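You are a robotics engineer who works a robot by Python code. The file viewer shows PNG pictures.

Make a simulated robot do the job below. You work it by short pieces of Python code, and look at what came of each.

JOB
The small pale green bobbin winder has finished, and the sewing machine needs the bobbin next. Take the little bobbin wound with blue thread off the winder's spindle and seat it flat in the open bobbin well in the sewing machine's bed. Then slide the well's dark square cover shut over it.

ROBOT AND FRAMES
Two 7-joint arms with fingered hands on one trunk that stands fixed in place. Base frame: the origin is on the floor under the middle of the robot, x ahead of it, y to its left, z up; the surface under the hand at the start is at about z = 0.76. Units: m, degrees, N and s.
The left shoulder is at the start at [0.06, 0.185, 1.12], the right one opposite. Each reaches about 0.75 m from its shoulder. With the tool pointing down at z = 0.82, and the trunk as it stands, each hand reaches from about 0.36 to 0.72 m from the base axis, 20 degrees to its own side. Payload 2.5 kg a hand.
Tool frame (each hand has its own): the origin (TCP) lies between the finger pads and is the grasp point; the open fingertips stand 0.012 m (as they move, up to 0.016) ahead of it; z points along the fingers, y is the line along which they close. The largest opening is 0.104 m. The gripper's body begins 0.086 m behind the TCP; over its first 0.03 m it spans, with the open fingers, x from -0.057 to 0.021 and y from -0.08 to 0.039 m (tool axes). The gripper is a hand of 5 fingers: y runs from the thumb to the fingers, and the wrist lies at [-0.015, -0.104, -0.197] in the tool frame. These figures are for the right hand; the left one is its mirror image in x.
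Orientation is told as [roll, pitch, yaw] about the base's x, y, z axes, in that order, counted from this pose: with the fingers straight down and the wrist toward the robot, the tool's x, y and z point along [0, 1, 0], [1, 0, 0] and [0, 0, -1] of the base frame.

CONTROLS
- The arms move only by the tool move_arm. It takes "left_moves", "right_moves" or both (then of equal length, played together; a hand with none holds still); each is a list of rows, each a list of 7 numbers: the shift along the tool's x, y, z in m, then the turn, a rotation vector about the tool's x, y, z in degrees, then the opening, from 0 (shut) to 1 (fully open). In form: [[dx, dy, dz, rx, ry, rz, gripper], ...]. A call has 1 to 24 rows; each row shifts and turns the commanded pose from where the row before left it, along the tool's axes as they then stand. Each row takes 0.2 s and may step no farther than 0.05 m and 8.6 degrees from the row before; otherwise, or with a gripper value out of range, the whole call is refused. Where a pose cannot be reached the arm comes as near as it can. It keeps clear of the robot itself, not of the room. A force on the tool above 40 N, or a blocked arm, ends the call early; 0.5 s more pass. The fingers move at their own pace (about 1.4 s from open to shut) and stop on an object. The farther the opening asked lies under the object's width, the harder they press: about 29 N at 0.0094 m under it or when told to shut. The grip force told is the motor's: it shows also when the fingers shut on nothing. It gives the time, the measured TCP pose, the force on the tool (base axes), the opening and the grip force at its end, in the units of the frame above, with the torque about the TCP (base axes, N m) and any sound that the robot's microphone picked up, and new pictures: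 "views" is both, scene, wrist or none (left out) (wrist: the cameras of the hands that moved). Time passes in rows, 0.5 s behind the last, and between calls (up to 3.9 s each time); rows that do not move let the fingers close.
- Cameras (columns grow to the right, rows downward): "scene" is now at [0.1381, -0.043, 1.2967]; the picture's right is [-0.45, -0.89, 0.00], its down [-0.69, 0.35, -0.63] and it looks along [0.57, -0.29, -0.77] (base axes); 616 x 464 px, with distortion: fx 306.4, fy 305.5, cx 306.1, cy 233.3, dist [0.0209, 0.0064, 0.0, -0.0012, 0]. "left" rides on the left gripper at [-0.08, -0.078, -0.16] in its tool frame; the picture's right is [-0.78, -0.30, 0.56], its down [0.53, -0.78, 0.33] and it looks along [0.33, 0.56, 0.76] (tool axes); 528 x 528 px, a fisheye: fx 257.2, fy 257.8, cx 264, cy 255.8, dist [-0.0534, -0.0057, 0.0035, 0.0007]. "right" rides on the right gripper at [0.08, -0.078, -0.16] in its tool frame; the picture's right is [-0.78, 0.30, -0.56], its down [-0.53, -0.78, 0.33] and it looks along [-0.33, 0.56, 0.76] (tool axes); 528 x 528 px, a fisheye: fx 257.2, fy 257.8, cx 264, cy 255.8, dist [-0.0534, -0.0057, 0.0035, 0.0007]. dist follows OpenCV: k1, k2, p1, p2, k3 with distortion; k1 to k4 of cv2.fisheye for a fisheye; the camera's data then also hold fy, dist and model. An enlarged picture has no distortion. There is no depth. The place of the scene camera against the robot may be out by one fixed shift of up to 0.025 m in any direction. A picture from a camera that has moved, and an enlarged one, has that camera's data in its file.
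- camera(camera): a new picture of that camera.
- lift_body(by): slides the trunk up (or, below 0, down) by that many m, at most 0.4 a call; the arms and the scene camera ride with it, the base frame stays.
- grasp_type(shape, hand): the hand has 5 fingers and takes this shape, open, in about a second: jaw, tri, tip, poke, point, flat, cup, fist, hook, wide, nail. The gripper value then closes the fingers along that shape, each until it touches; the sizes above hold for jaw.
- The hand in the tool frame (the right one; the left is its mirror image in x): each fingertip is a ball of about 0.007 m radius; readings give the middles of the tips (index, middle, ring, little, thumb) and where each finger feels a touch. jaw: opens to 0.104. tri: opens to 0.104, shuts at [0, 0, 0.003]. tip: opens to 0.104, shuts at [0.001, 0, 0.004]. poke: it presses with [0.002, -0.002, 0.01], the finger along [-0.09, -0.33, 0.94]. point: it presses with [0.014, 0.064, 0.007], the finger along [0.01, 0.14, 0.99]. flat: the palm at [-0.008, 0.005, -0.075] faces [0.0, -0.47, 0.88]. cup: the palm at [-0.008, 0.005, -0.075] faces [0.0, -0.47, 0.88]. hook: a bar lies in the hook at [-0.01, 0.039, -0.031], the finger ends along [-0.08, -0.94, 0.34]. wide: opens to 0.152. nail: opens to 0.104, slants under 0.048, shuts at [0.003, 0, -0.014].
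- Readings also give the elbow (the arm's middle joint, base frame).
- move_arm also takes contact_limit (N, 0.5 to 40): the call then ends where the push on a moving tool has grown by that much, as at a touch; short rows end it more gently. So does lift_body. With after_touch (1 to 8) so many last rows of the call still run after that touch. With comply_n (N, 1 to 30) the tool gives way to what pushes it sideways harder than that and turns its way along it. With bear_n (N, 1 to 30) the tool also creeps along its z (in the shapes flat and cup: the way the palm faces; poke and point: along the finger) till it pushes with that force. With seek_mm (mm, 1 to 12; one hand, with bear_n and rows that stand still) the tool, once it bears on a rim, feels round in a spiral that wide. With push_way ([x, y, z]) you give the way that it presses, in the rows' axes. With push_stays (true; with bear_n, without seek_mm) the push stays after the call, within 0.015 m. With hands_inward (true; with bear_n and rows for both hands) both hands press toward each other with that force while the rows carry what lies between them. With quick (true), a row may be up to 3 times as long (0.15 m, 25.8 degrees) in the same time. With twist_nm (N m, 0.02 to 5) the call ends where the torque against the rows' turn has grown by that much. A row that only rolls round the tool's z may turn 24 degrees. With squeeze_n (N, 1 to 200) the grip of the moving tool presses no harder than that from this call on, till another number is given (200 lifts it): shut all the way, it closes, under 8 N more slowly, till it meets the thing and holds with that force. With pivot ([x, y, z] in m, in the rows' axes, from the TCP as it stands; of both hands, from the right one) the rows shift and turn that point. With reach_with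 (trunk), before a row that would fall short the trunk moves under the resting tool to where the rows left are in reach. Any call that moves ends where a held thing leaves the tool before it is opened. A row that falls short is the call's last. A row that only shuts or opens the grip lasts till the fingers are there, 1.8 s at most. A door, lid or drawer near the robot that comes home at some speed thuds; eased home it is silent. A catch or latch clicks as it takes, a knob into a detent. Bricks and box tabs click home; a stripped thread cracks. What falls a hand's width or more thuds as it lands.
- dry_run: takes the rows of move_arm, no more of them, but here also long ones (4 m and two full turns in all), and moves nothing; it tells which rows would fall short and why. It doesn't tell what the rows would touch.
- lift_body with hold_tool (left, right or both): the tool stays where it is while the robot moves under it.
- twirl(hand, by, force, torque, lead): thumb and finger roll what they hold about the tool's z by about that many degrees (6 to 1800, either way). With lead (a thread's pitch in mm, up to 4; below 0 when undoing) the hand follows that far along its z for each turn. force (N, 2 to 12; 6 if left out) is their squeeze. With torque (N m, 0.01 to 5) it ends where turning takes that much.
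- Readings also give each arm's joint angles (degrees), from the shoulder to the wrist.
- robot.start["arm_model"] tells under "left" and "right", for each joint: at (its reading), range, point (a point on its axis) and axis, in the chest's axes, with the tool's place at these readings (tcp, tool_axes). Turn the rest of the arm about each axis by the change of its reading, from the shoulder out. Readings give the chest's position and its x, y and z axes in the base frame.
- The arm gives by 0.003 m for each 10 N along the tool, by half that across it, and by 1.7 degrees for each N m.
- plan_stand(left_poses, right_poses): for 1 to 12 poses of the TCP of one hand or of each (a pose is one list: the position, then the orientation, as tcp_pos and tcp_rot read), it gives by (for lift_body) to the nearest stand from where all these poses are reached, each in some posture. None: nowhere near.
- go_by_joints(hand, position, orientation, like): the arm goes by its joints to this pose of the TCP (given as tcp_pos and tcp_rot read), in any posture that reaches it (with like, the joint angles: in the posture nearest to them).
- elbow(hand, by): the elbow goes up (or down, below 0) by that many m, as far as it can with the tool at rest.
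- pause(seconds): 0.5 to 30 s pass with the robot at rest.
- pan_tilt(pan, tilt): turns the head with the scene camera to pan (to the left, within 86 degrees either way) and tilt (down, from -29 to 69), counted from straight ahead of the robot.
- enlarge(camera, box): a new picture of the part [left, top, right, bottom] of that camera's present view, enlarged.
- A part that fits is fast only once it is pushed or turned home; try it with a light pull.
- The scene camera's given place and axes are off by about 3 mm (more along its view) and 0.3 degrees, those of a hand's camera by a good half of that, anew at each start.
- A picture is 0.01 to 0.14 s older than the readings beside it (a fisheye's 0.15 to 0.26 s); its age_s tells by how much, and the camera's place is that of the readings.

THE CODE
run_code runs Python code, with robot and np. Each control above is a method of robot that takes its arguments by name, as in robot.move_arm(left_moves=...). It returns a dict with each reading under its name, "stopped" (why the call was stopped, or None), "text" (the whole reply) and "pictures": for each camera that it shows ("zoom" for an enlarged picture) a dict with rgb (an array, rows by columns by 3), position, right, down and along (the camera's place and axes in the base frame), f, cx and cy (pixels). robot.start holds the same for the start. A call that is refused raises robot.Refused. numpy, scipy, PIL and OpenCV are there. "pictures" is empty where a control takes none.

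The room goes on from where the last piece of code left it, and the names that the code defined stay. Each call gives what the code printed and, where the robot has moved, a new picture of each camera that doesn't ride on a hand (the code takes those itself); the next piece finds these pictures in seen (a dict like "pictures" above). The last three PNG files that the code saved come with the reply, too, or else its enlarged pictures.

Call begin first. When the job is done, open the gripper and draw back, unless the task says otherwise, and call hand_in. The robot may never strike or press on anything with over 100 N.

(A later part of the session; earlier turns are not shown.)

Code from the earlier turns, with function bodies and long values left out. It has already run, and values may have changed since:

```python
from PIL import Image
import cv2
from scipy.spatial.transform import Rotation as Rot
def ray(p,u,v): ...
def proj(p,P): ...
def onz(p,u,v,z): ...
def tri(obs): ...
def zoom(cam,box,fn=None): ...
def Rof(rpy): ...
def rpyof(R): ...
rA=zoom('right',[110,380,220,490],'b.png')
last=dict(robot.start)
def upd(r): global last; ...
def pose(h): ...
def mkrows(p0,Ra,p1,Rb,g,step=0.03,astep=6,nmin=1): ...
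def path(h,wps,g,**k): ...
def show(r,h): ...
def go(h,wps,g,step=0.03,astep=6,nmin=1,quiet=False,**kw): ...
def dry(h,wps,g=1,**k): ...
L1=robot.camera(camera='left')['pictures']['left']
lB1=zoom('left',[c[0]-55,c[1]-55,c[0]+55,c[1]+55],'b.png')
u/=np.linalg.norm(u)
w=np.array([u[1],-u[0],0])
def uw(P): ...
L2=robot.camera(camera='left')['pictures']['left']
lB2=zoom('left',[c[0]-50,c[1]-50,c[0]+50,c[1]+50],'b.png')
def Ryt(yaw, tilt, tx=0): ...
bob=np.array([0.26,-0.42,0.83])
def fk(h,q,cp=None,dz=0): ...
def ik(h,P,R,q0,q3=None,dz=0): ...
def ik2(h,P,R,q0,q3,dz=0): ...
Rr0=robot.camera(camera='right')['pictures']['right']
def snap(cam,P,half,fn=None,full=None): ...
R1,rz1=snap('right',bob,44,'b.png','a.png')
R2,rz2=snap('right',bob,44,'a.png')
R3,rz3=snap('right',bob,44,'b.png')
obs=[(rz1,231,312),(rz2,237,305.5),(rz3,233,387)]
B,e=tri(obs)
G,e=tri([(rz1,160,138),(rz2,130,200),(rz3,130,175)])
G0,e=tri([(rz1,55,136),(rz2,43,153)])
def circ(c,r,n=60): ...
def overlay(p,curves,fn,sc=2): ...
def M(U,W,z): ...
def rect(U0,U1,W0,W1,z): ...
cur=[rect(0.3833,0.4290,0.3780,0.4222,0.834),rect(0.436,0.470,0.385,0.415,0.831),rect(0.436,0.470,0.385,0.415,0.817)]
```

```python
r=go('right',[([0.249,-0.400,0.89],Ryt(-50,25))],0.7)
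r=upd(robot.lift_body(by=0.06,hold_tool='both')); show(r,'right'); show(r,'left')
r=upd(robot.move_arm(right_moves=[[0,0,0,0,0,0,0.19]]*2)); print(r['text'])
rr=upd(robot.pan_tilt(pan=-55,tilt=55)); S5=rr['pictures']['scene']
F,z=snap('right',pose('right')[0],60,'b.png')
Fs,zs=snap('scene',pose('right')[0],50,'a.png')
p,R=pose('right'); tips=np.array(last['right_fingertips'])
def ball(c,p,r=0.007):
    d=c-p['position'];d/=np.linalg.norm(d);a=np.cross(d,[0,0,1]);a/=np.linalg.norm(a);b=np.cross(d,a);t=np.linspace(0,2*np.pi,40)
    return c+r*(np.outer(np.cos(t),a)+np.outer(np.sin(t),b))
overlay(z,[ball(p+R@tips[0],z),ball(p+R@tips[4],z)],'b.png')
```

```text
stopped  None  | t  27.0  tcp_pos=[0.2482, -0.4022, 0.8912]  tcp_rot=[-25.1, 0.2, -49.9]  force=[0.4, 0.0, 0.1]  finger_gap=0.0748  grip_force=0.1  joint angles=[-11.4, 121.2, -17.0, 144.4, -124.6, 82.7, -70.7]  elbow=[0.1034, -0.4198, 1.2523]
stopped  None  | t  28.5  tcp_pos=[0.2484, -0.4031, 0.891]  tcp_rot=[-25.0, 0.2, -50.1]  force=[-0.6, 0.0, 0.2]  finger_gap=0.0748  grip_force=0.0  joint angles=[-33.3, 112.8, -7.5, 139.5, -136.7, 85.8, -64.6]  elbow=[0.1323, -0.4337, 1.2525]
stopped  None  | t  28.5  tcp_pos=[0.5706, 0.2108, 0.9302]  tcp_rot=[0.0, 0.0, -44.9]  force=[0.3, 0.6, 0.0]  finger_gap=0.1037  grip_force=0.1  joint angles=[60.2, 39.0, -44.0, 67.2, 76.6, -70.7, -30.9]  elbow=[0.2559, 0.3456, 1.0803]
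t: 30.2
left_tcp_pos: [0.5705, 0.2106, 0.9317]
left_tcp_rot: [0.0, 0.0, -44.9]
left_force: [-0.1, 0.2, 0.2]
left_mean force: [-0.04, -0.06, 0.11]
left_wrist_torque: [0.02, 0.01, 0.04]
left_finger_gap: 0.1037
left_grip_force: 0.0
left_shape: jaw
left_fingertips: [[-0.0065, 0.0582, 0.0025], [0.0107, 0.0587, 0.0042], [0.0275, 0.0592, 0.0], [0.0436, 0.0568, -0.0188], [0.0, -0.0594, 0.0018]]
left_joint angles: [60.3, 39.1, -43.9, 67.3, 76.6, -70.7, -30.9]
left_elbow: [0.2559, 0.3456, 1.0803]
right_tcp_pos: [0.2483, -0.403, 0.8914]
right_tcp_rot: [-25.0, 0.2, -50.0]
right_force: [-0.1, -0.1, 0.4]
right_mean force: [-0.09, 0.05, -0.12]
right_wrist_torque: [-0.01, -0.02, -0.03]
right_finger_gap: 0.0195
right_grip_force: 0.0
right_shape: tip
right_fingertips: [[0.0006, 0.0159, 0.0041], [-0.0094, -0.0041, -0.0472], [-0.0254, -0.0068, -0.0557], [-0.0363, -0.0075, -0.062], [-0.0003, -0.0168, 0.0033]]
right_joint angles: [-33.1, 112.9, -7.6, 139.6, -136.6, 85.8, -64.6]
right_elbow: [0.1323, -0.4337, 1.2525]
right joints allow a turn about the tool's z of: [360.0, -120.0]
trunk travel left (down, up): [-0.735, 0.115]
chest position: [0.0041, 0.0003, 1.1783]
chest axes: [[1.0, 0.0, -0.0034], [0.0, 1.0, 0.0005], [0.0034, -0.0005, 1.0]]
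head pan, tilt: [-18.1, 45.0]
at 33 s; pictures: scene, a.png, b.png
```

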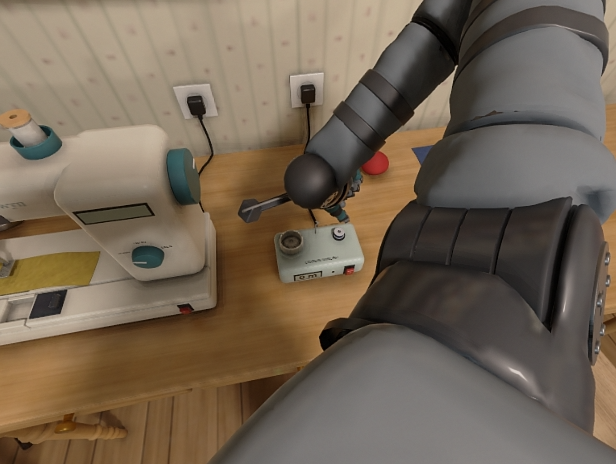

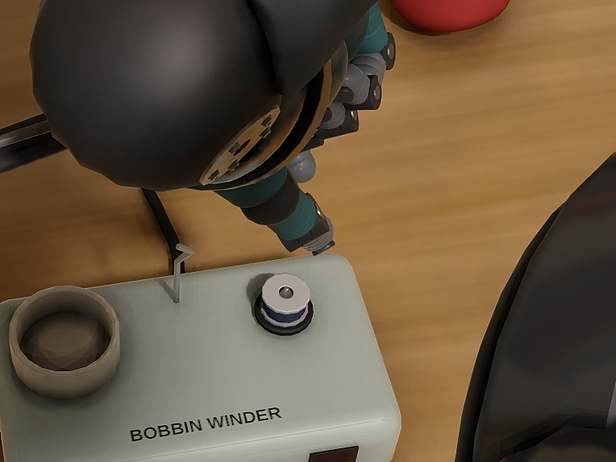

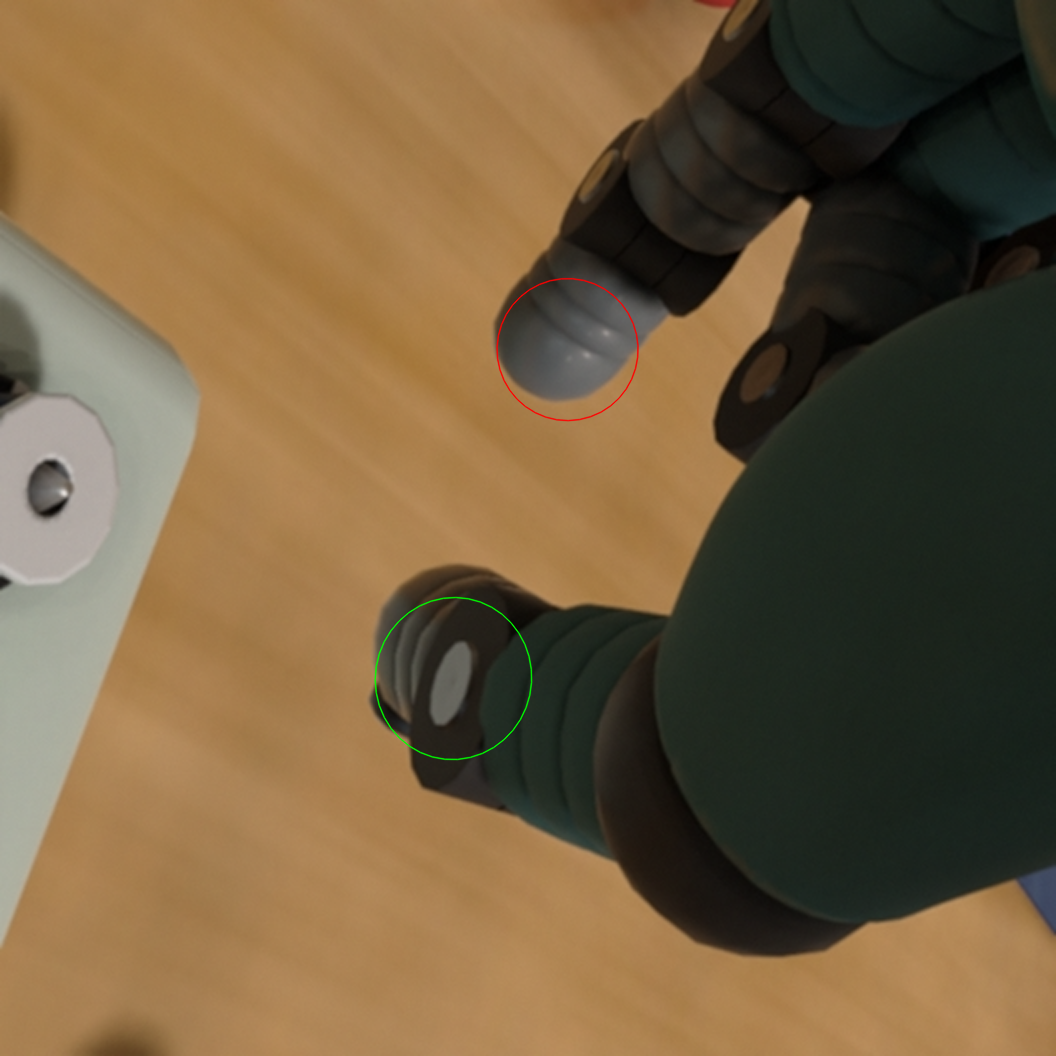

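```python
TILT=25
carry=[(M(0.0,0.42,0.91),Ryt(-25,TILT)),(M(0.10,0.345,0.91),Ryt(0,TILT)),(M(0.25,0.32,0.90),Ryt(25,TILT)),(M(0.454,0.33,0.88),Ryt(45,TILT)),(M(0.454,0.40,0.86),Ryt(45,TILT)),(M(0.454,0.40,0.838),Ryt(45,TILT))]
def drylong(h,wps,g=0.3):
    rows=path(h,wps,g,step=1,astep=90)
    r=robot.dry_run(**{h+'_moves':rows}); print(len(rows),r['text']); return r
d=drylong('right',carry); print(d.keys())
for dz in (0,-0.08):
  for q0 in ([60,90,0,130,-140,95,-95],[60,90,0,130,40,-95,85]):
   for q3 in (-100,-65):
    print(dz,q3); q=q0
    for P,R in [(B,Ryt(-50,TILT))]+carry:
        q,e=ik2('right',P,R,q,q3,dz); pts=fk('right',q,dz=dz)[2]
        print('   ',q.round(0),round(e,2),'elbow',uw(pts[3]).round(3),'wrist',uw(pts[5]).round(3))
```

```text
6 right hand would fall short: row 1, 2, 3, 4, 5, 6 (row 1: joint 4 at its end (1 is at the shoulder); short by 0.051 m and 10.0 degrees; another posture of the arm reaches the last pose; with reach_with the robot looks for a place from which the rows are in reach)
right fingertips at the last pose, as now bent (base frame): [[0.618, 0.055, 0.835], [0.593, 0.05, 0.885], [0.599, 0.04, 0.899], [0.603, 0.034, 0.91], [0.593, 0.031, 0.836]]
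dict_keys(['stopped', 'text', 'right hand would fall short', 'right fingertips at the last pose, as now bent (base frame)', 'pictures'])
0 -100
    [  56.   83. -100.  130. -153.   95.  -76.] 0.0 elbow [-0.25   0.387  1.147] wrist [-0.032  0.361  1.015]
    [  74.   68. -100.  144. -145.  111.  -88.] 0.5 elbow [-0.184  0.422  1.143] wrist [0.037 0.302 1.094]
    [  73.   43. -100.  144. -148.  115.  -93.] 0.82 elbow [-0.07   0.433  1.115] wrist [0.084 0.23  1.096]
    [  77.   25. -100.  123. -150.   95. -113.] 0.0 elbow [0.015 0.413 1.119] wrist [0.177 0.218 1.085]
    [  79.   -2. -100.   66. -138.   56. -146.] 0.0 elbow [0.115 0.34  1.125] wrist [0.35  0.259 1.065]
    [  77.    1. -100.   54. -133.   45. -158.] 0.0 elbow [0.105 0.348 1.116] wrist [0.35  0.329 1.045]
    [  74.   -0. -100.   50. -135.   42. -158.] 0.0 elbow [0.107 0.34  1.102] wrist [0.35  0.329 1.023]
0 -65
    [  23.   82.  -65.  130. -155.   97.  -80.] 0.0 elbow [-0.258  0.377  1.133] wrist [-0.032  0.361  1.015]
    [  42.   68.  -65.  144. -153.  115. -101.] 0.62 elbow [-0.203  0.402  1.097] wrist [0.033 0.306 1.095]
    [  39.   47.  -65.  144. -164.  115. -120.] 2.48 elbow [-0.129  0.395  1.031] wrist [0.074 0.251 1.093]
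    [  47.   23.  -65.  122. -164.  105. -144.] 1.66 elbow [-0.019  0.37   1.009] wrist [0.18  0.237 1.099]
    [  58.   -5.  -65.   66. -162.   67. -169.] 0.0 elbow [0.1   0.308 1.042] wrist [0.35  0.259 1.065]
    [  59.   -1.  -65.   57. -160.   56. -172.] 1.07 elbow [0.09  0.325 1.047] wrist [0.346 0.32  1.041]
    [  57.   -2.  -65.   53. -162.   53. -172.] 1.06 elbow [0.091 0.317 1.039] wrist [0.346 0.32  1.019]
0 -100
    [  56.   83. -100.  130.   27.  -95.  104.] 0.0 elbow [-0.25   0.387  1.147] wrist [-0.032  0.361  1.015]
    [  74.   68. -100.  144.   35. -111.   92.] 0.49 elbow [-0.184  0.422  1.143] wrist [0.037 0.302 1.094]
    [  73.   43. -100.  144.   32. -115.   87.] 0.81 elbow [-0.07   0.433  1.115] wrist [0.084 0.23  1.096]
    [  77.   25. -100.  123.   30.  -95.   67.] 0.0 elbow [0.015 0.413 1.119] wrist [0.177 0.218 1.085]
    [  79.   -2. -100.   66.   42.  -56.   34.] 0.0 elbow [0.115 0.34  1.125] wrist [0.35  0.259 1.065]
    [  77.    1. -100.   54.   47.  -45.   22.] 0.0 elbow [0.105 0.348 1.115] wrist [0.35  0.329 1.045]
    [  74.   -0. -100.   50.   45.  -42.   22.] 0.0 elbow [0.107 0.341 1.102] wrist [0.35  0.329 1.023]
0 -65
    [ 23.  82. -65. 130.  25. -97. 100.] 0.0 elbow [-0.259  0.377  1.133] wrist [-0.032  0.361  1.015]
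    [  42.   68.  -65.  144.   27. -115.   79.] 0.61 elbow [-0.204  0.402  1.097] wrist [0.033 0.306 1.095]
    [  38.   47.  -65.  144.   14. -115.   59.] 2.46 elbow [-0.13   0.392  1.028] wrist [0.073 0.249 1.09 ]
    [  41.   20.  -65.  123.    5. -106.   33.] 0.0 elbow [-0.019  0.351  0.989] wrist [0.177 0.218 1.085]
    [ 58.  -5. -65.  66.  18. -67.  11.] 0.0 elbow [0.1   0.308 1.042] wrist [0.35  0.259 1.065]
    [ 61.  -1. -65.  54.  25. -55.   3.] 0.0 elbow [0.095 0.325 1.053] wrist [0.35  0.329 1.045]
    [ 59.  -2. -65.  50.  23. -52.   3.] 0.0 elbow [0.096 0.317 1.046] wrist [0.35  0.329 1.023]
-0.08 -100
    [  75.   92. -100.  141. -142.  103.  -86.] 0.0 elbow [-0.276  0.367  1.092] wrist [-0.032  0.361  1.015]
    [  99.   68. -100.  144. -121.  115.  -93.] 1.72 elbow [-0.18   0.425  1.114] wrist [0.05  0.315 1.098]
    [ 100.   38. -100.  144. -116.  113.  -86.] 1.83 elbow [-0.042  0.435  1.136] wrist [0.103 0.228 1.098]
    [  97.   24. -100.  127. -130.   94. -109.] 0.0 elbow [0.021 0.416 1.127] wrist [0.177 0.218 1.085]
    [  92.   -0. -100.   71. -126.   60. -148.] 0.0 elbow [0.114 0.349 1.103] wrist [0.35  0.259 1.065]
    [  88.    4. -100.   62. -123.   51. -160.] 0.0 elbow [0.1   0.364 1.087] wrist [0.35  0.329 1.045]
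    [  85.    4. -100.   61. -126.   50. -159.] 0.0 elbow [0.101 0.361 1.073] wrist [0.35  0.329 1.023]
-0.08 -65
    [  39.   92.  -65.  141. -142.  103.  -85.] 0.0 elbow [-0.274  0.369  1.097] wrist [-0.032  0.361  1.015]
    [  68.   74.  -65.  144. -126.  115. -106.] 2.51 elbow [-0.211  0.411  1.072] wrist [0.03  0.332 1.103]
    [  70.   52.  -65.  144. -126.  115. -113.] 4.26 elbow [-0.111  0.435  1.044] wrist [0.08  0.278 1.111]
    [  60.   21.  -65.  127. -155.  115. -140.] 0.39 elbow [0.014 0.389 0.976] wrist [0.175 0.223 1.085]
    [  68.   -3.  -65.   71. -153.   77. -169.] 0.0 elbow [0.111 0.328 1.006] wrist [0.35  0.259 1.065]
    [  68.    2.  -65.   66. -151.   67. -172.] 1.1 elbow [0.093 0.347 1.004] wrist [0.345 0.321 1.041]
    [  65.    2.  -65.   64. -154.   64. -172.] 1.09 elbow [0.092 0.342 0.992] wrist [0.345 0.321 1.019]
-0.08 -100
    [  75.   92. -100.  140.   38. -103.   94.] 0.0 elbow [-0.276  0.367  1.092] wrist [-0.032  0.361  1.015]
    [  99.   68. -100.  144.   59. -115.   87.] 1.72 elbow [-0.18   0.425  1.114] wrist [0.05  0.315 1.098]
    [ 100.   38. -100.  144.   64. -113.   94.] 1.82 elbow [-0.042  0.435  1.136] wrist [0.103 0.228 1.098]
    [  97.   24. -100.  127.   50.  -94.   71.] 0.0 elbow [0.021 0.416 1.127] wrist [0.177 0.218 1.085]
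    [  92.   -0. -100.   71.   54.  -60.   32.] 0.0 elbow [0.114 0.349 1.103] wrist [0.35  0.259 1.065]
    [  88.    4. -100.   62.   57.  -51.   20.] 0.0 elbow [0.1   0.364 1.087] wrist [0.35  0.329 1.045]
    [  85.    4. -100.   61.   54.  -50.   21.] 0.0 elbow [0.101 0.361 1.073] wrist [0.35  0.329 1.023]
-0.08 -65
    [  39.   92.  -65.  141.   38. -103.   95.] 0.0 elbow [-0.274  0.369  1.097] wrist [-0.032  0.361  1.015]
    [  68.   74.  -65.  144.   54. -115.   74.] 2.5 elbow [-0.211  0.411  1.072] wrist [0.03  0.332 1.103]
    [  70.   52.  -65.  144.   54. -115.   67.] 4.25 elbow [-0.111  0.435  1.044] wrist [0.08  0.278 1.111]
    [  60.   21.  -65.  127.   25. -115.   40.] 0.39 elbow [0.014 0.389 0.976] wrist [0.175 0.223 1.085]
    [ 68.  -3. -65.  71.  27. -76.  11.] 0.0 elbow [0.111 0.328 1.006] wrist [0.35  0.259 1.065]
    [ 69.   2. -65.  62.  32. -66.   3.] 0.0 elbow [0.097 0.346 1.01 ] wrist [0.35  0.329 1.045]
    [ 67.   1. -65.  61.  30. -63.   3.] 0.0 elbow [0.096 0.341 0.999] wrist [0.35  0.329 1.023]
at 33 s; pictures: scene
```

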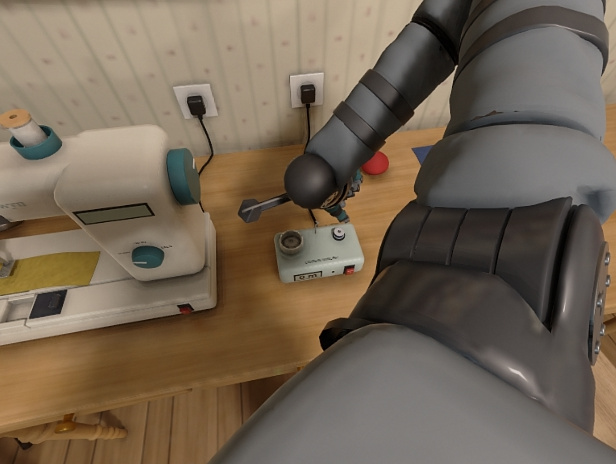

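```python
r=upd(robot.elbow(hand='right',by=-0.07)); show(r,'right')
carry=[(M(-0.09,0.46,0.91),Ryt(-30,10)),(M(0.0,0.42,0.91),Ryt(0,0)),(M(0.10,0.345,0.90),Ryt(20,5)),(M(0.25,0.32,0.89),Ryt(35,15)),(M(0.454,0.33,0.88),Ryt(45,TILT)),(M(0.454,0.40,0.86),Ryt(45,TILT)),(M(0.454,0.40,0.838),Ryt(45,TILT))]
d=drylong('right',carry)
for dz in (0,0.05):
   for q3 in (-100,):
    print(dz,q3); q=[60,90,0,130,-140,95,-95]
    for P,R in [(B,Ryt(-50,TILT))]+carry:
        q,e=ik2('right',P,R,q,q3,dz); pts=fk('right',q,dz=dz)[2]
        print('   ',q.round(0),round(e,2),'elbow',uw(pts[3]).round(3),'wrist',uw(pts[5]).round(3))
```

```text
stopped  None  | t  33.8  tcp_pos=[0.2489, -0.402, 0.8907]  tcp_rot=[-25.0, 0.2, -50.0]  force=[0.0, -0.1, 0.2]  finger_gap=0.0195  grip_force=0.1  joint angles=[-27.5, 93.6, -5.1, 139.1, -143.9, 98.8, -79.6]  elbow=[0.0841, -0.4512, 1.1828]
7 right hand would fall short: row 1, 2, 3, 4, 5 (row 1: joint 4 at its end (1 is at the shoulder); short by 0.014 m and 11.0 degrees; another posture of the arm reaches the last pose; with reach_with the robot looks for a place from which the rows are in reach)
right fingertips at the last pose, as now bent (base frame): [[0.617, 0.054, 0.836], [0.593, 0.049, 0.886], [0.599, 0.039, 0.9], [0.603, 0.033, 0.911], [0.592, 0.03, 0.837]]
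0 -100
    [  56.   82. -100.  130. -153.   95.  -75.] 0.0 elbow [-0.248  0.387  1.149] wrist [-0.032  0.361  1.015]
    [  72.  111. -100.  144. -149.   67. -102.] 0.19 elbow [-0.327  0.299  1.203] wrist [-0.097  0.357  1.107]
    [  73.  107. -100.  144. -141.   46. -123.] 0.06 elbow [-0.319  0.313  1.197] wrist [-0.084  0.357  1.107]
    [  74.   75. -100.  144. -146.   61. -119.] 1.62 elbow [-0.214  0.41   1.154] wrist [0.017 0.317 1.096]
    [  77.   36. -100.  125. -149.   74. -120.] 0.0 elbow [-0.036  0.43   1.127] wrist [0.154 0.265 1.084]
    [  79.   -2. -100.   65. -139.   55. -146.] 0.0 elbow [0.115 0.339 1.126] wrist [0.35  0.259 1.065]
    [  77.    1. -100.   53. -133.   44. -158.] 0.0 elbow [0.105 0.347 1.117] wrist [0.35  0.329 1.045]
    [  74.   -1. -100.   49. -135.   42. -159.] 0.0 elbow [0.108 0.338 1.103] wrist [0.35  0.329 1.023]
0.05 -100
    [  48.   76. -100.  121. -158.   90.  -70.] 0.0 elbow [-0.231  0.394  1.173] wrist [-0.032  0.361  1.015]
    [  56.  103. -100.  139. -164.   63.  -87.] 0.0 elbow [-0.306  0.332  1.253] wrist [-0.097  0.354  1.107]
    [  58.  100. -100.  139. -162.   41. -106.] 0.0 elbow [-0.3    0.341  1.244] wrist [-0.084  0.356  1.107]
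    [  60.   72. -100.  142. -164.   61. -112.] 0.28 elbow [-0.209  0.408  1.179] wrist [0.009 0.3   1.1  ]
    [  67.   35. -100.  119. -158.   71. -121.] 0.0 elbow [-0.042  0.42   1.139] wrist [0.154 0.265 1.084]
    [  71.   -4. -100.   58. -145.   50. -146.] 0.0 elbow [0.115 0.323 1.143] wrist [0.35  0.259 1.065]
    [  70.   -4. -100.   42. -136.   38. -160.] 0.0 elbow [0.112 0.324 1.137] wrist [0.35  0.329 1.045]
    [  67.   -7. -100.   35. -136.   34. -162.] 0.0 elbow [0.116 0.309 1.124] wrist [0.35  0.329 1.023]
at 34 s; pictures: scene
```

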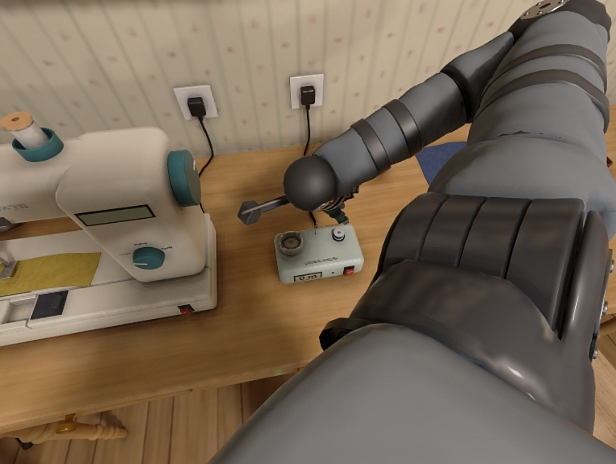

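```python
r=upd(robot.lift_body(by=0.05,hold_tool='right')); show(r,'right'); show(r,'left')
carry=[(M(-0.11,0.458,0.875),Ryt(-50,TILT)),(M(-0.04,0.44,0.885),Ryt(-35,20)),(M(0.03,0.39,0.88),Ryt(-15,15)),(M(0.11,0.345,0.87),Ryt(10,10)),(M(0.25,0.32,0.87),Ryt(35,15)),(M(0.36,0.32,0.87),Ryt(45,TILT)),(M(0.454,0.33,0.87),Ryt(45,TILT))]
d=drylong('right',carry)
BOX={'bed':(0.155,0.565,0.37,0.55,0.76,0.832),'col':(0.165,0.30,0.405,0.54,0.83,1.065),'dial':(0.21,0.25,0.39,0.41,0.87,0.92),'wheel':(0.14,0.165,0.44,0.52,0.96,1.04),'arm':(0.30,0.53,0.44,0.52,0.99,1.07),'head':(0.455,0.535,0.43,0.53,0.93,1.07),'winder':(-0.135,0.005,0.40,0.485,0.76,0.816)}
def boxc(b):
    a=rect(*b[:4],b[4]);c=rect(*b[:4],b[5])
    return np.vstack([a,c,c[:6],a[5:12],c[11:18],a[17:18]])
cs=[boxc(b) for b in BOX.values()]
overlay(L1,cs,'a.png');overlay(L2,cs,'b.png');overlay(Rr0,cs,'c.png')
```

```text
stopped  None  | t  35.6  tcp_pos=[0.2491, -0.4007, 0.8903]  tcp_rot=[-25.0, 0.2, -50.0]  force=[-0.3, 0.1, 0.8]  finger_gap=0.0195  grip_force=0.0  joint angles=[-19.3, 74.8, -15.5, 132.9, -160.2, 102.6, -91.1]  elbow=[0.053, -0.4424, 1.1505]
stopped  None  | t  35.6  tcp_pos=[0.5691, 0.2098, 0.9804]  tcp_rot=[0.0, 0.0, -44.9]  force=[-0.7, 0.0, 0.4]  finger_gap=0.1037  grip_force=0.0  joint angles=[60.0, 38.9, -43.7, 67.2, 76.4, -70.7, -31.0]  elbow=[0.2569, 0.344, 1.1313]
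7 right hand would fall short: row 4 (row 4: joint 3, 5 at its end (1 is at the shoulder); short by 0.061 m and 17.0 degrees; another posture of the arm reaches the last pose; with reach_with the robot looks for a place from which the rows are in reach)
right fingertips at the last pose, as now bent (base frame): [[0.567, 0.102, 0.868], [0.543, 0.096, 0.918], [0.548, 0.086, 0.932], [0.553, 0.081, 0.943], [0.542, 0.077, 0.869]]
at 36 s; pictures: scene, a.png, b.png, c.png
```

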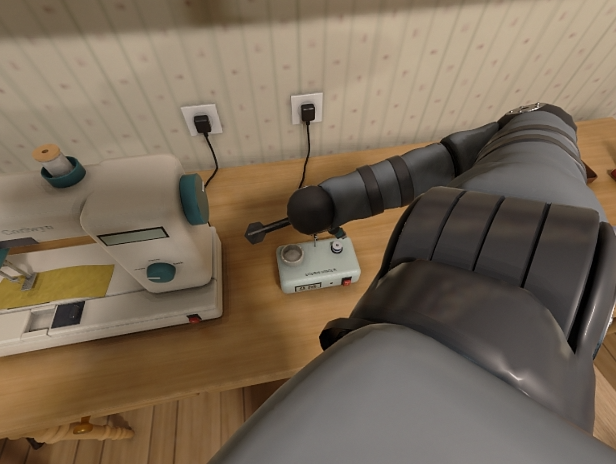

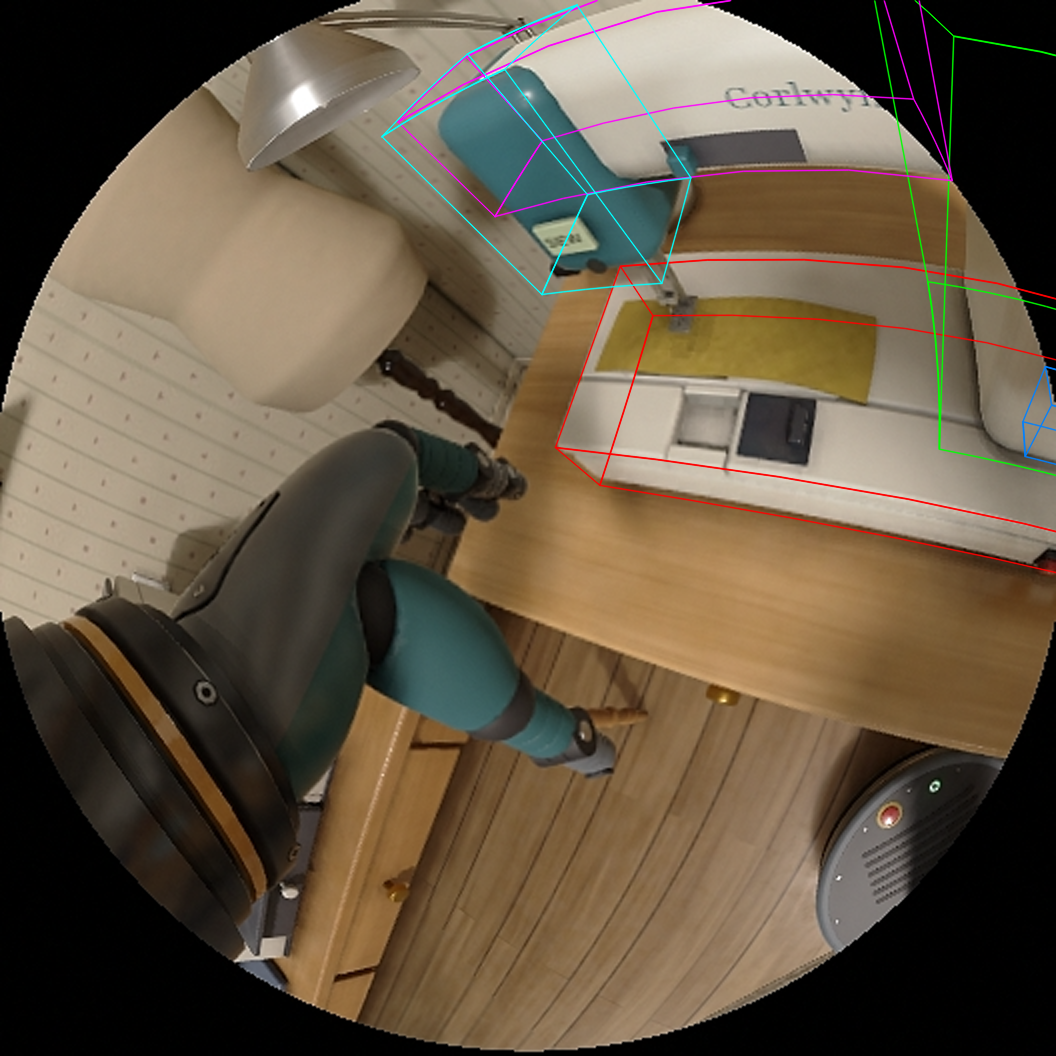

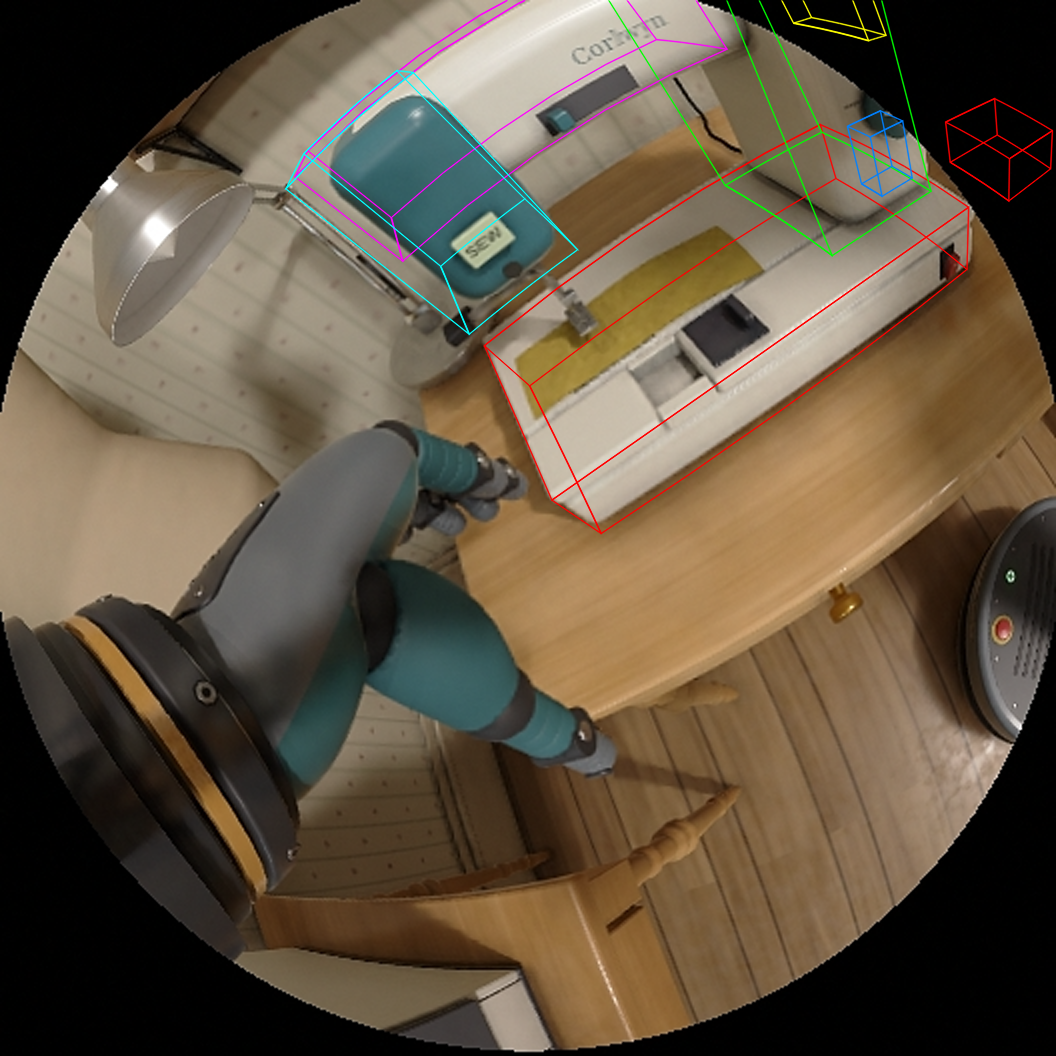

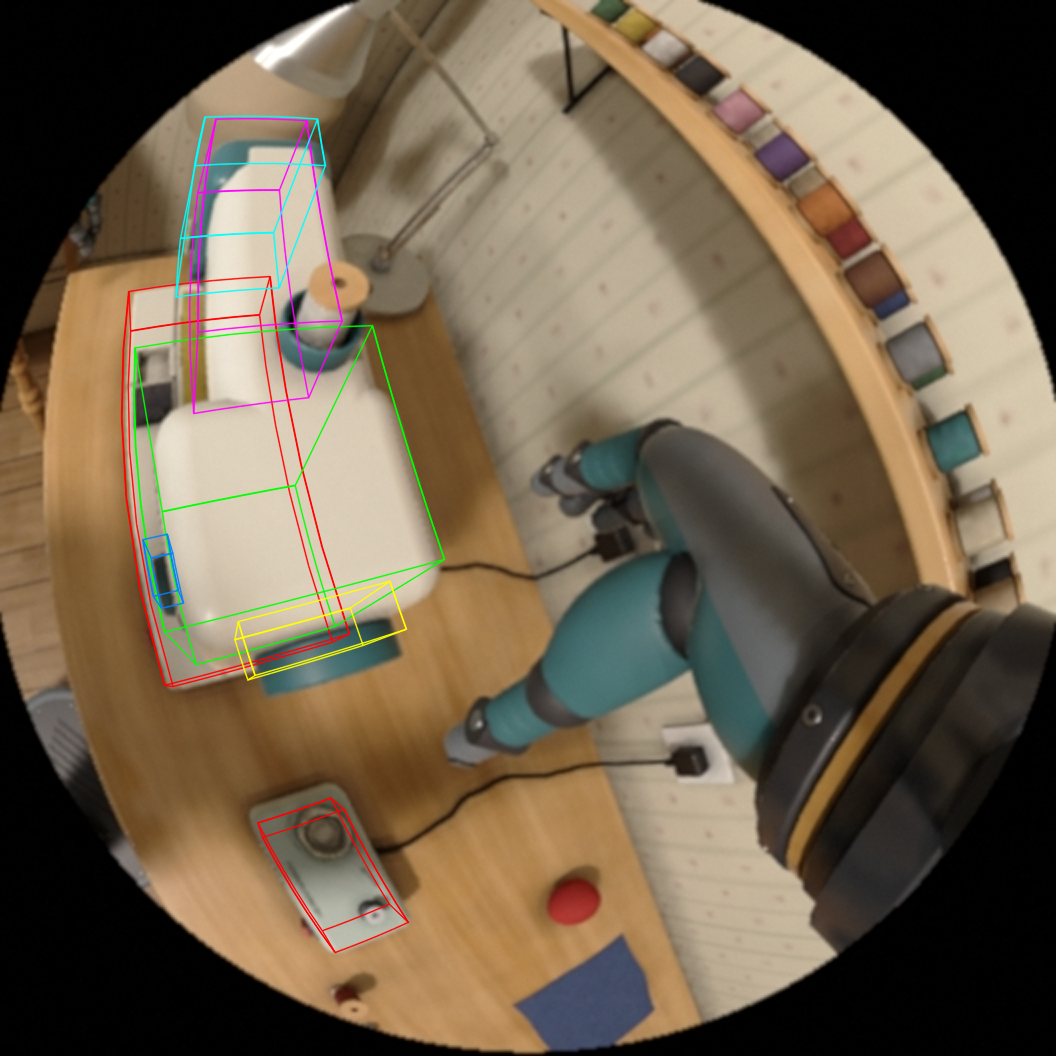

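```python
BOX['wheel']=(0.122,0.165,0.44,0.52,0.96,1.045); BOX['winder']=(-0.135,0.015,0.395,0.485,0.76,0.816); BOX['cup']=(-0.04,0.01,0.435,0.485,0.81,0.835); BOX['guide']=(-0.073,-0.063,0.468,0.48,0.81,0.855)
r=go('right',[(M(-0.11,0.49,0.94),Ryt(-50,20))],0.19)
qa=np.array(last['right_joint angles']); P,R=pose('right')
for q3 in (-80,-100,-115):
    qb,e=ik2('right',P,R,[60,80,0,130,-150,95,-85],q3)
    tr=np.array([uw(fk('right',qa+(qb-qa)*t)[0]) for t in np.linspace(0,1,11)])
    print(qb.round(0),round(e,2),tr.min(0),tr.max(0),uw(fk('right',qb)[2][3]))
```

```text
stopped  None  | t  37.0  tcp_pos=[0.2706, -0.4229, 0.942]  tcp_rot=[-19.9, 0.1, -50.0]  force=[0.2, -0.7, 0.1]  finger_gap=0.0195  grip_force=0.1  joint angles=[-14.1, 106.3, -22.5, 134.8, -139.9, 80.3, -73.4]  elbow=[0.0945, -0.4427, 1.2933]
[  52.   94.  -80.  134. -144.   90.  -86.] 0.0 [-0.1316  0.4868  0.9419] [-0.1125  0.4902  0.9473] [-0.2827  0.3627  1.2343]
[  72.   94. -100.  134. -145.   91.  -88.] 0.0 [-0.1382  0.4868  0.941 ] [-0.1125  0.4907  0.9485] [-0.2851  0.3603  1.2279]
[  88.   95. -115.  134. -145.   92.  -89.] 0.0 [-0.1434  0.4858  0.94  ] [-0.1125  0.4913  0.9498] [-0.2869  0.3582  1.2226]
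at 37 s; pictures: scene
```

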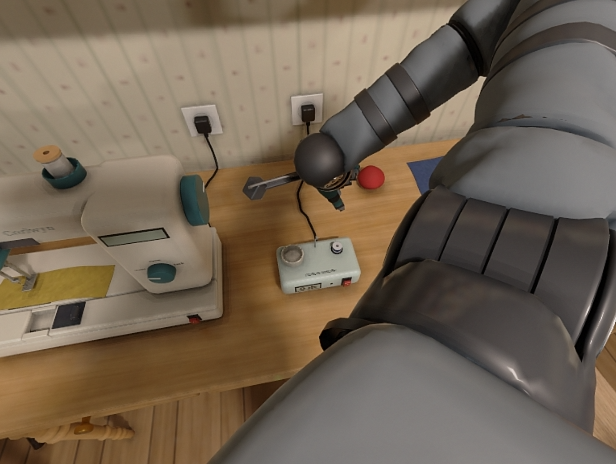

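```python
r=upd(robot.go_by_joints(hand='right',position=last['right_tcp_pos'],orientation=last['right_tcp_rot'],like=[72,94,-100,134,-145,91,-88])); show(r,'right')
d=drylong('right',[(B+[0,0,0.04],Ryt(-50,TILT)),(B,Ryt(-50,TILT))]+carry)
```

```text
stopped  None  | t  40.6  tcp_pos=[0.2699, -0.4214, 0.9399]  tcp_rot=[-19.9, 0.5, -50.0]  force=[-0.6, -0.6, 0.6]  finger_gap=0.0195  grip_force=0.2  joint angles=[53.7, 96.0, -80.7, 135.3, -143.0, 90.5, -87.0]  elbow=[0.0547, -0.4557, 1.2305]
9 right hand would fall short: row 6 (row 6: joint 3, 5 at its end (1 is at the shoulder); short by 0.05 m and 14.0 degrees; another posture of the arm reaches the last pose; with reach_with the robot looks for a place from which the rows are in reach)
right fingertips at the last pose, as now bent (base frame): [[0.568, 0.102, 0.867], [0.543, 0.097, 0.917], [0.549, 0.087, 0.931], [0.553, 0.081, 0.942], [0.542, 0.078, 0.868]]
at 41 s; pictures: scene
```

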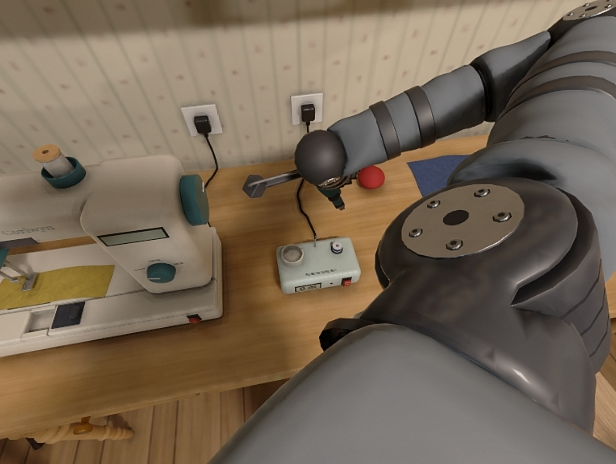

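```python
def short(h,wps,g=0.3):
    rows=path(h,wps,g,step=1,astep=90)
    r=robot.dry_run(**{h+'_moves':rows}); return r['text'].split('\n')[0][:170]
pre=[(B+[0,0,0.04],Ryt(-50,TILT)),(B,Ryt(-50,TILT)),(B+[0,0,0.06],Ryt(-50,TILT))]
post=[(M(0.36,0.32,0.88),Ryt(40,TILT)),(M(0.454,0.33,0.88),Ryt(45,TILT))]
for z in (0.89,0.93):
  for y1,y2,y3,y4,t in ((-40,-30,-15,15,15),(-45,-35,-20,10,10),(-35,-20,-5,20,10),(-40,-25,-10,15,0)):
    c=[(M(-0.04,0.44,z),Ryt(y1,t)),(M(0.03,0.39,z),Ryt(y2,t)),(M(0.11,0.345,z),Ryt(y3,t)),(M(0.25,0.32,z),Ryt(y4,t+5))]
    print(z,y1,y2,y3,y4,t,short('right',pre+c+post))
```

```text
0.89 -40 -30 -15 15 15 every row is in reach
0.89 -45 -35 -20 10 10 every row is in reach
0.89 -35 -20 -5 20 10 every row is in reach
0.89 -40 -25 -10 15 0 right hand would fall short: row 5, 6 (row 5: joint 5 at its end (1 is at the shoulder); short by 0.086 m and 16.0 degrees; another posture of the arm reaches the last po
0.93 -40 -30 -15 15 15 right hand would fall short: row 5, 6 (row 5: joint 4 at its end (1 is at the shoulder); short by 0.076 m and 9.0 degrees; another posture of the arm reaches the last pos
0.93 -45 -35 -20 10 10 right hand would fall short: row 5, 6 (row 5: joint 4 at its end (1 is at the shoulder); short by 0.083 m and 10.0 degrees; another posture of the arm reaches the last po
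0.93 -35 -20 -5 20 10 right hand would fall short: row 4, 5, 6, 7 (row 4: joint 4 at its end (1 is at the shoulder); short by 0.015 m and 4.0 degrees; another posture of the arm reaches the la
0.93 -40 -25 -10 15 0 right hand would fall short: row 4, 5, 6, 7 (row 4: joint 4 at its end (1 is at the shoulder); short by 0.021 m and 7.0 degrees; another posture of the arm reaches the la
at 41 s; pictures: scene
```

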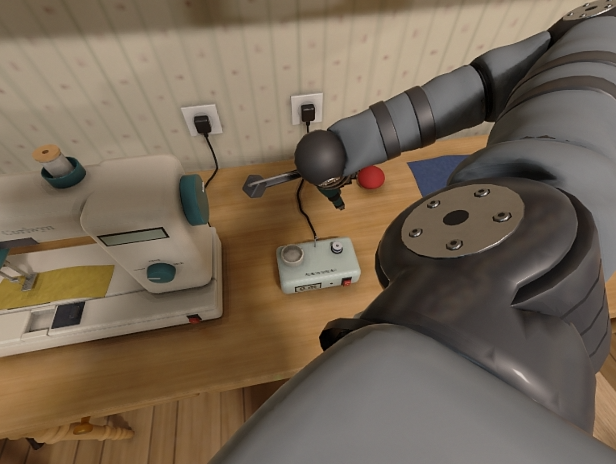

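```python
RG=Ryt(-50,TILT)
TIPC=np.array([0,-0.0003,0.0037])
Bc=B+RG@np.array([-0.0009,-0.0013,0.0006]); print(Bc)
def tcp_for(c,R): return np.array(c)-R@TIPC
def fine(h,P,R,g,n=2,tol=0.0004,**kw):
    for i in range(n):
        p,Ra=pose(h)
        if np.linalg.norm(p-P)<tol and Rot.from_matrix(Ra.T@R).magnitude()<0.005: break
        rows=mkrows(p,Ra,P,R,g,step=0.01)+[[0,0,0,0,0,0,g]]*2
        r=upd(robot.move_arm(**{h+'_moves':rows},**kw))
    show(last,h); print('err',(pose(h)[0]-P)*1000)
r=go('right',[(tcp_for(Bc+[0,0,0.05],RG),RG)],0.04)
fine('right',tcp_for(Bc+[0,0,0.02],RG),RG,0.04)
F,z=snap('right',Bc+[0,0,0.008],44)
p,R=pose('right'); tips=np.array(last['right_fingertips']); print(tips)
overlay(z,[ball(p+R@tips[0],z),ball(p+R@tips[4],z),circ(B,0.01025),circ(Bc,0.01025)],'b.png'); rz4=z
```

```text
[ 0.2473 -0.4001  0.8296]
stopped  None  | t  41.6  tcp_pos=[0.2469, -0.4029, 0.8871]  tcp_rot=[-25.2, -0.4, -50.0]  force=[0.1, 0.0, -0.4]  finger_gap=0.0058  grip_force=14.2  joint angles=[45.8, 84.4, -88.8, 131.9, -154.2, 96.3, -76.4]  elbow=[0.0899, -0.4526, 1.1969]
stopped  None  | t  43.7  tcp_pos=[0.2492, -0.3989, 0.8516]  tcp_rot=[-24.8, 0.1, -49.9]  force=[1.3, 0.8, -0.7]  finger_gap=0.0041  grip_force=0.0  joint angles=[42.5, 79.6, -90.8, 126.4, -157.3, 93.5, -73.3]  elbow=[0.1069, -0.4461, 1.1798]
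err [ 0.4645  0.4626 -1.3633]
[[ 0.0009  0.0085  0.004 ]
 [-0.0086 -0.0042 -0.047 ]
 [-0.0249 -0.0075 -0.0563]
 [-0.0351 -0.0081 -0.0631]
 [-0.0002 -0.0096  0.0039]]
at 44 s; pictures: scene, b.png
```

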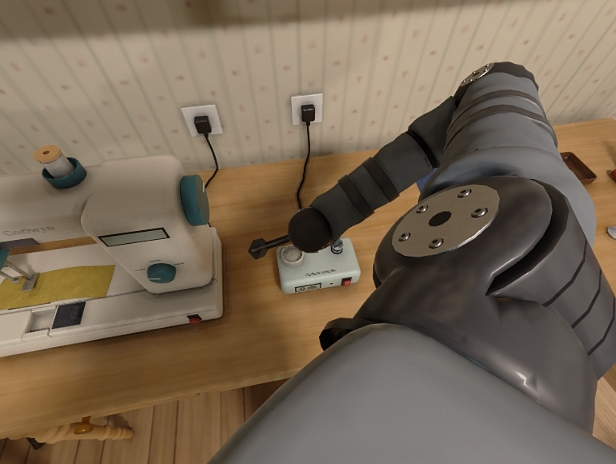

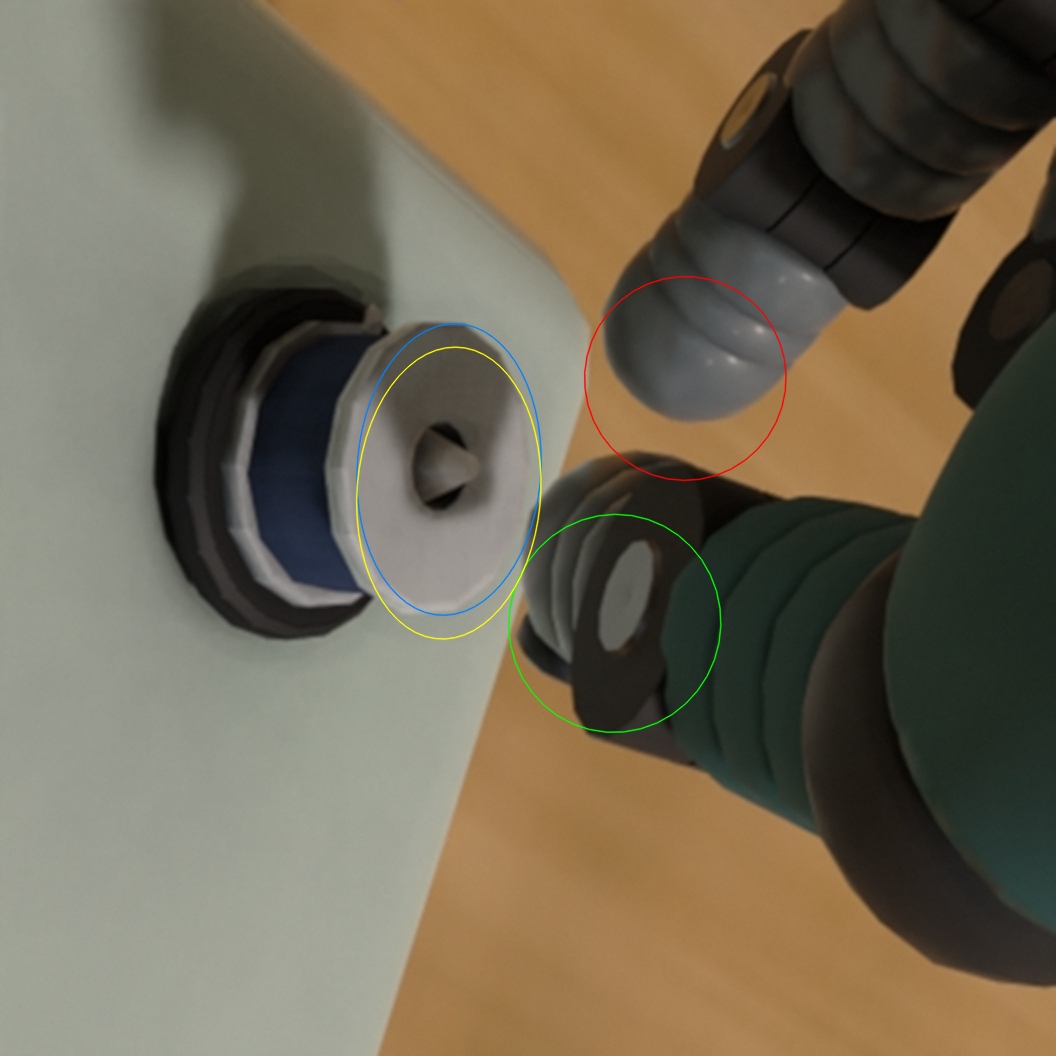

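```python
def camtool(pic,h):
    p,R=pose(h); return R.T@(pic['position']-p),R.T@pic['right'],R.T@pic['down'],R.T@pic['along']
print(camtool(z,'right')); print(camtool(F,'right'))
print({k:v for k,v in z.items() if k!='rgb'}); print({k:v for k,v in F.items() if k!='rgb'})
for i in range(3):
    upd(robot.pause(seconds=0.5)); F=robot.camera(camera='right')['pictures']['right']
    print(last['right_tcp_pos'],last['right_tcp_rot'],last['right_fingertips'][0],last['right_fingertips'][4],camtool(F,'right')[0],F['position'])
p,R=pose('right'); tips=np.array(last['right_fingertips'])
c=proj(F,p)[0]
big=dict(F)
overlay(F,[ball(p+R@tips[0],z),ball(p+R@tips[4],z),circ(B,0.01025)],'b.png',sc=8)
im=Image.open('b.png'); im.crop((int(c[0]*8-500),int(c[1]*8-400),int(c[0]*8+300),int(c[1]*8+400))).save('b.png')
```

```text
(array([ 0.0802, -0.076 , -0.1594]), array([-0.7769,  0.2954, -0.556 ]), array([-0.534 , -0.7773,  0.3327]), array([-0.3339,  0.5554,  0.7616]))
(array([ 0.0802, -0.076 , -0.1594]), array([-0.7769,  0.2954, -0.556 ]), array([-0.534 , -0.7773,  0.3327]), array([-0.3339,  0.5554,  0.7616]))
{'position': array([ 0.3073, -0.2509,  0.9628]), 'right': array([-0.1698, -0.5311,  0.8301]), 'down': array([-0.9783,  0.1926, -0.0767]), 'along': array([-0.1191, -0.8251, -0.5523]), 'f': 1423.3, 'cx': 373.3, 'cy': -34.8, 'age_s': 0.153}
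{'position': array([ 0.3073, -0.2509,  0.9628]), 'right': array([-0.1698, -0.5311,  0.8301]), 'down': array([-0.9783,  0.1926, -0.0767]), 'along': array([-0.1191, -0.8251, -0.5523]), 'f': 257.2, 'cx': 264.0, 'cy': 255.8, 'fy': 257.8, 'dist': array([-0.0534, -0.0057,  0.0035,  0.0007]), 'model': 'fisheye', 'age_s': 0.153}
[0.2494, -0.3987, 0.8516] [-24.8, 0.1, -49.9] [0.0009, 0.0085, 0.004] [-0.0002, -0.0096, 0.0039] [ 0.08   -0.076  -0.1593] [ 0.3073 -0.2509  0.9628]
[0.2494, -0.3988, 0.8516] [-24.8, 0.1, -49.9] [0.0009, 0.0085, 0.004] [-0.0002, -0.0096, 0.0039] [ 0.0801 -0.076  -0.1594] [ 0.3073 -0.2509  0.9628]
[0.2493, -0.3988, 0.8516] [-24.8, 0.1, -49.9] [0.0009, 0.0085, 0.004] [-0.0002, -0.0096, 0.0039] [ 0.0801 -0.0759 -0.1594] [ 0.3073 -0.251   0.9628]
at 46 s; pictures: scene, b.png
```

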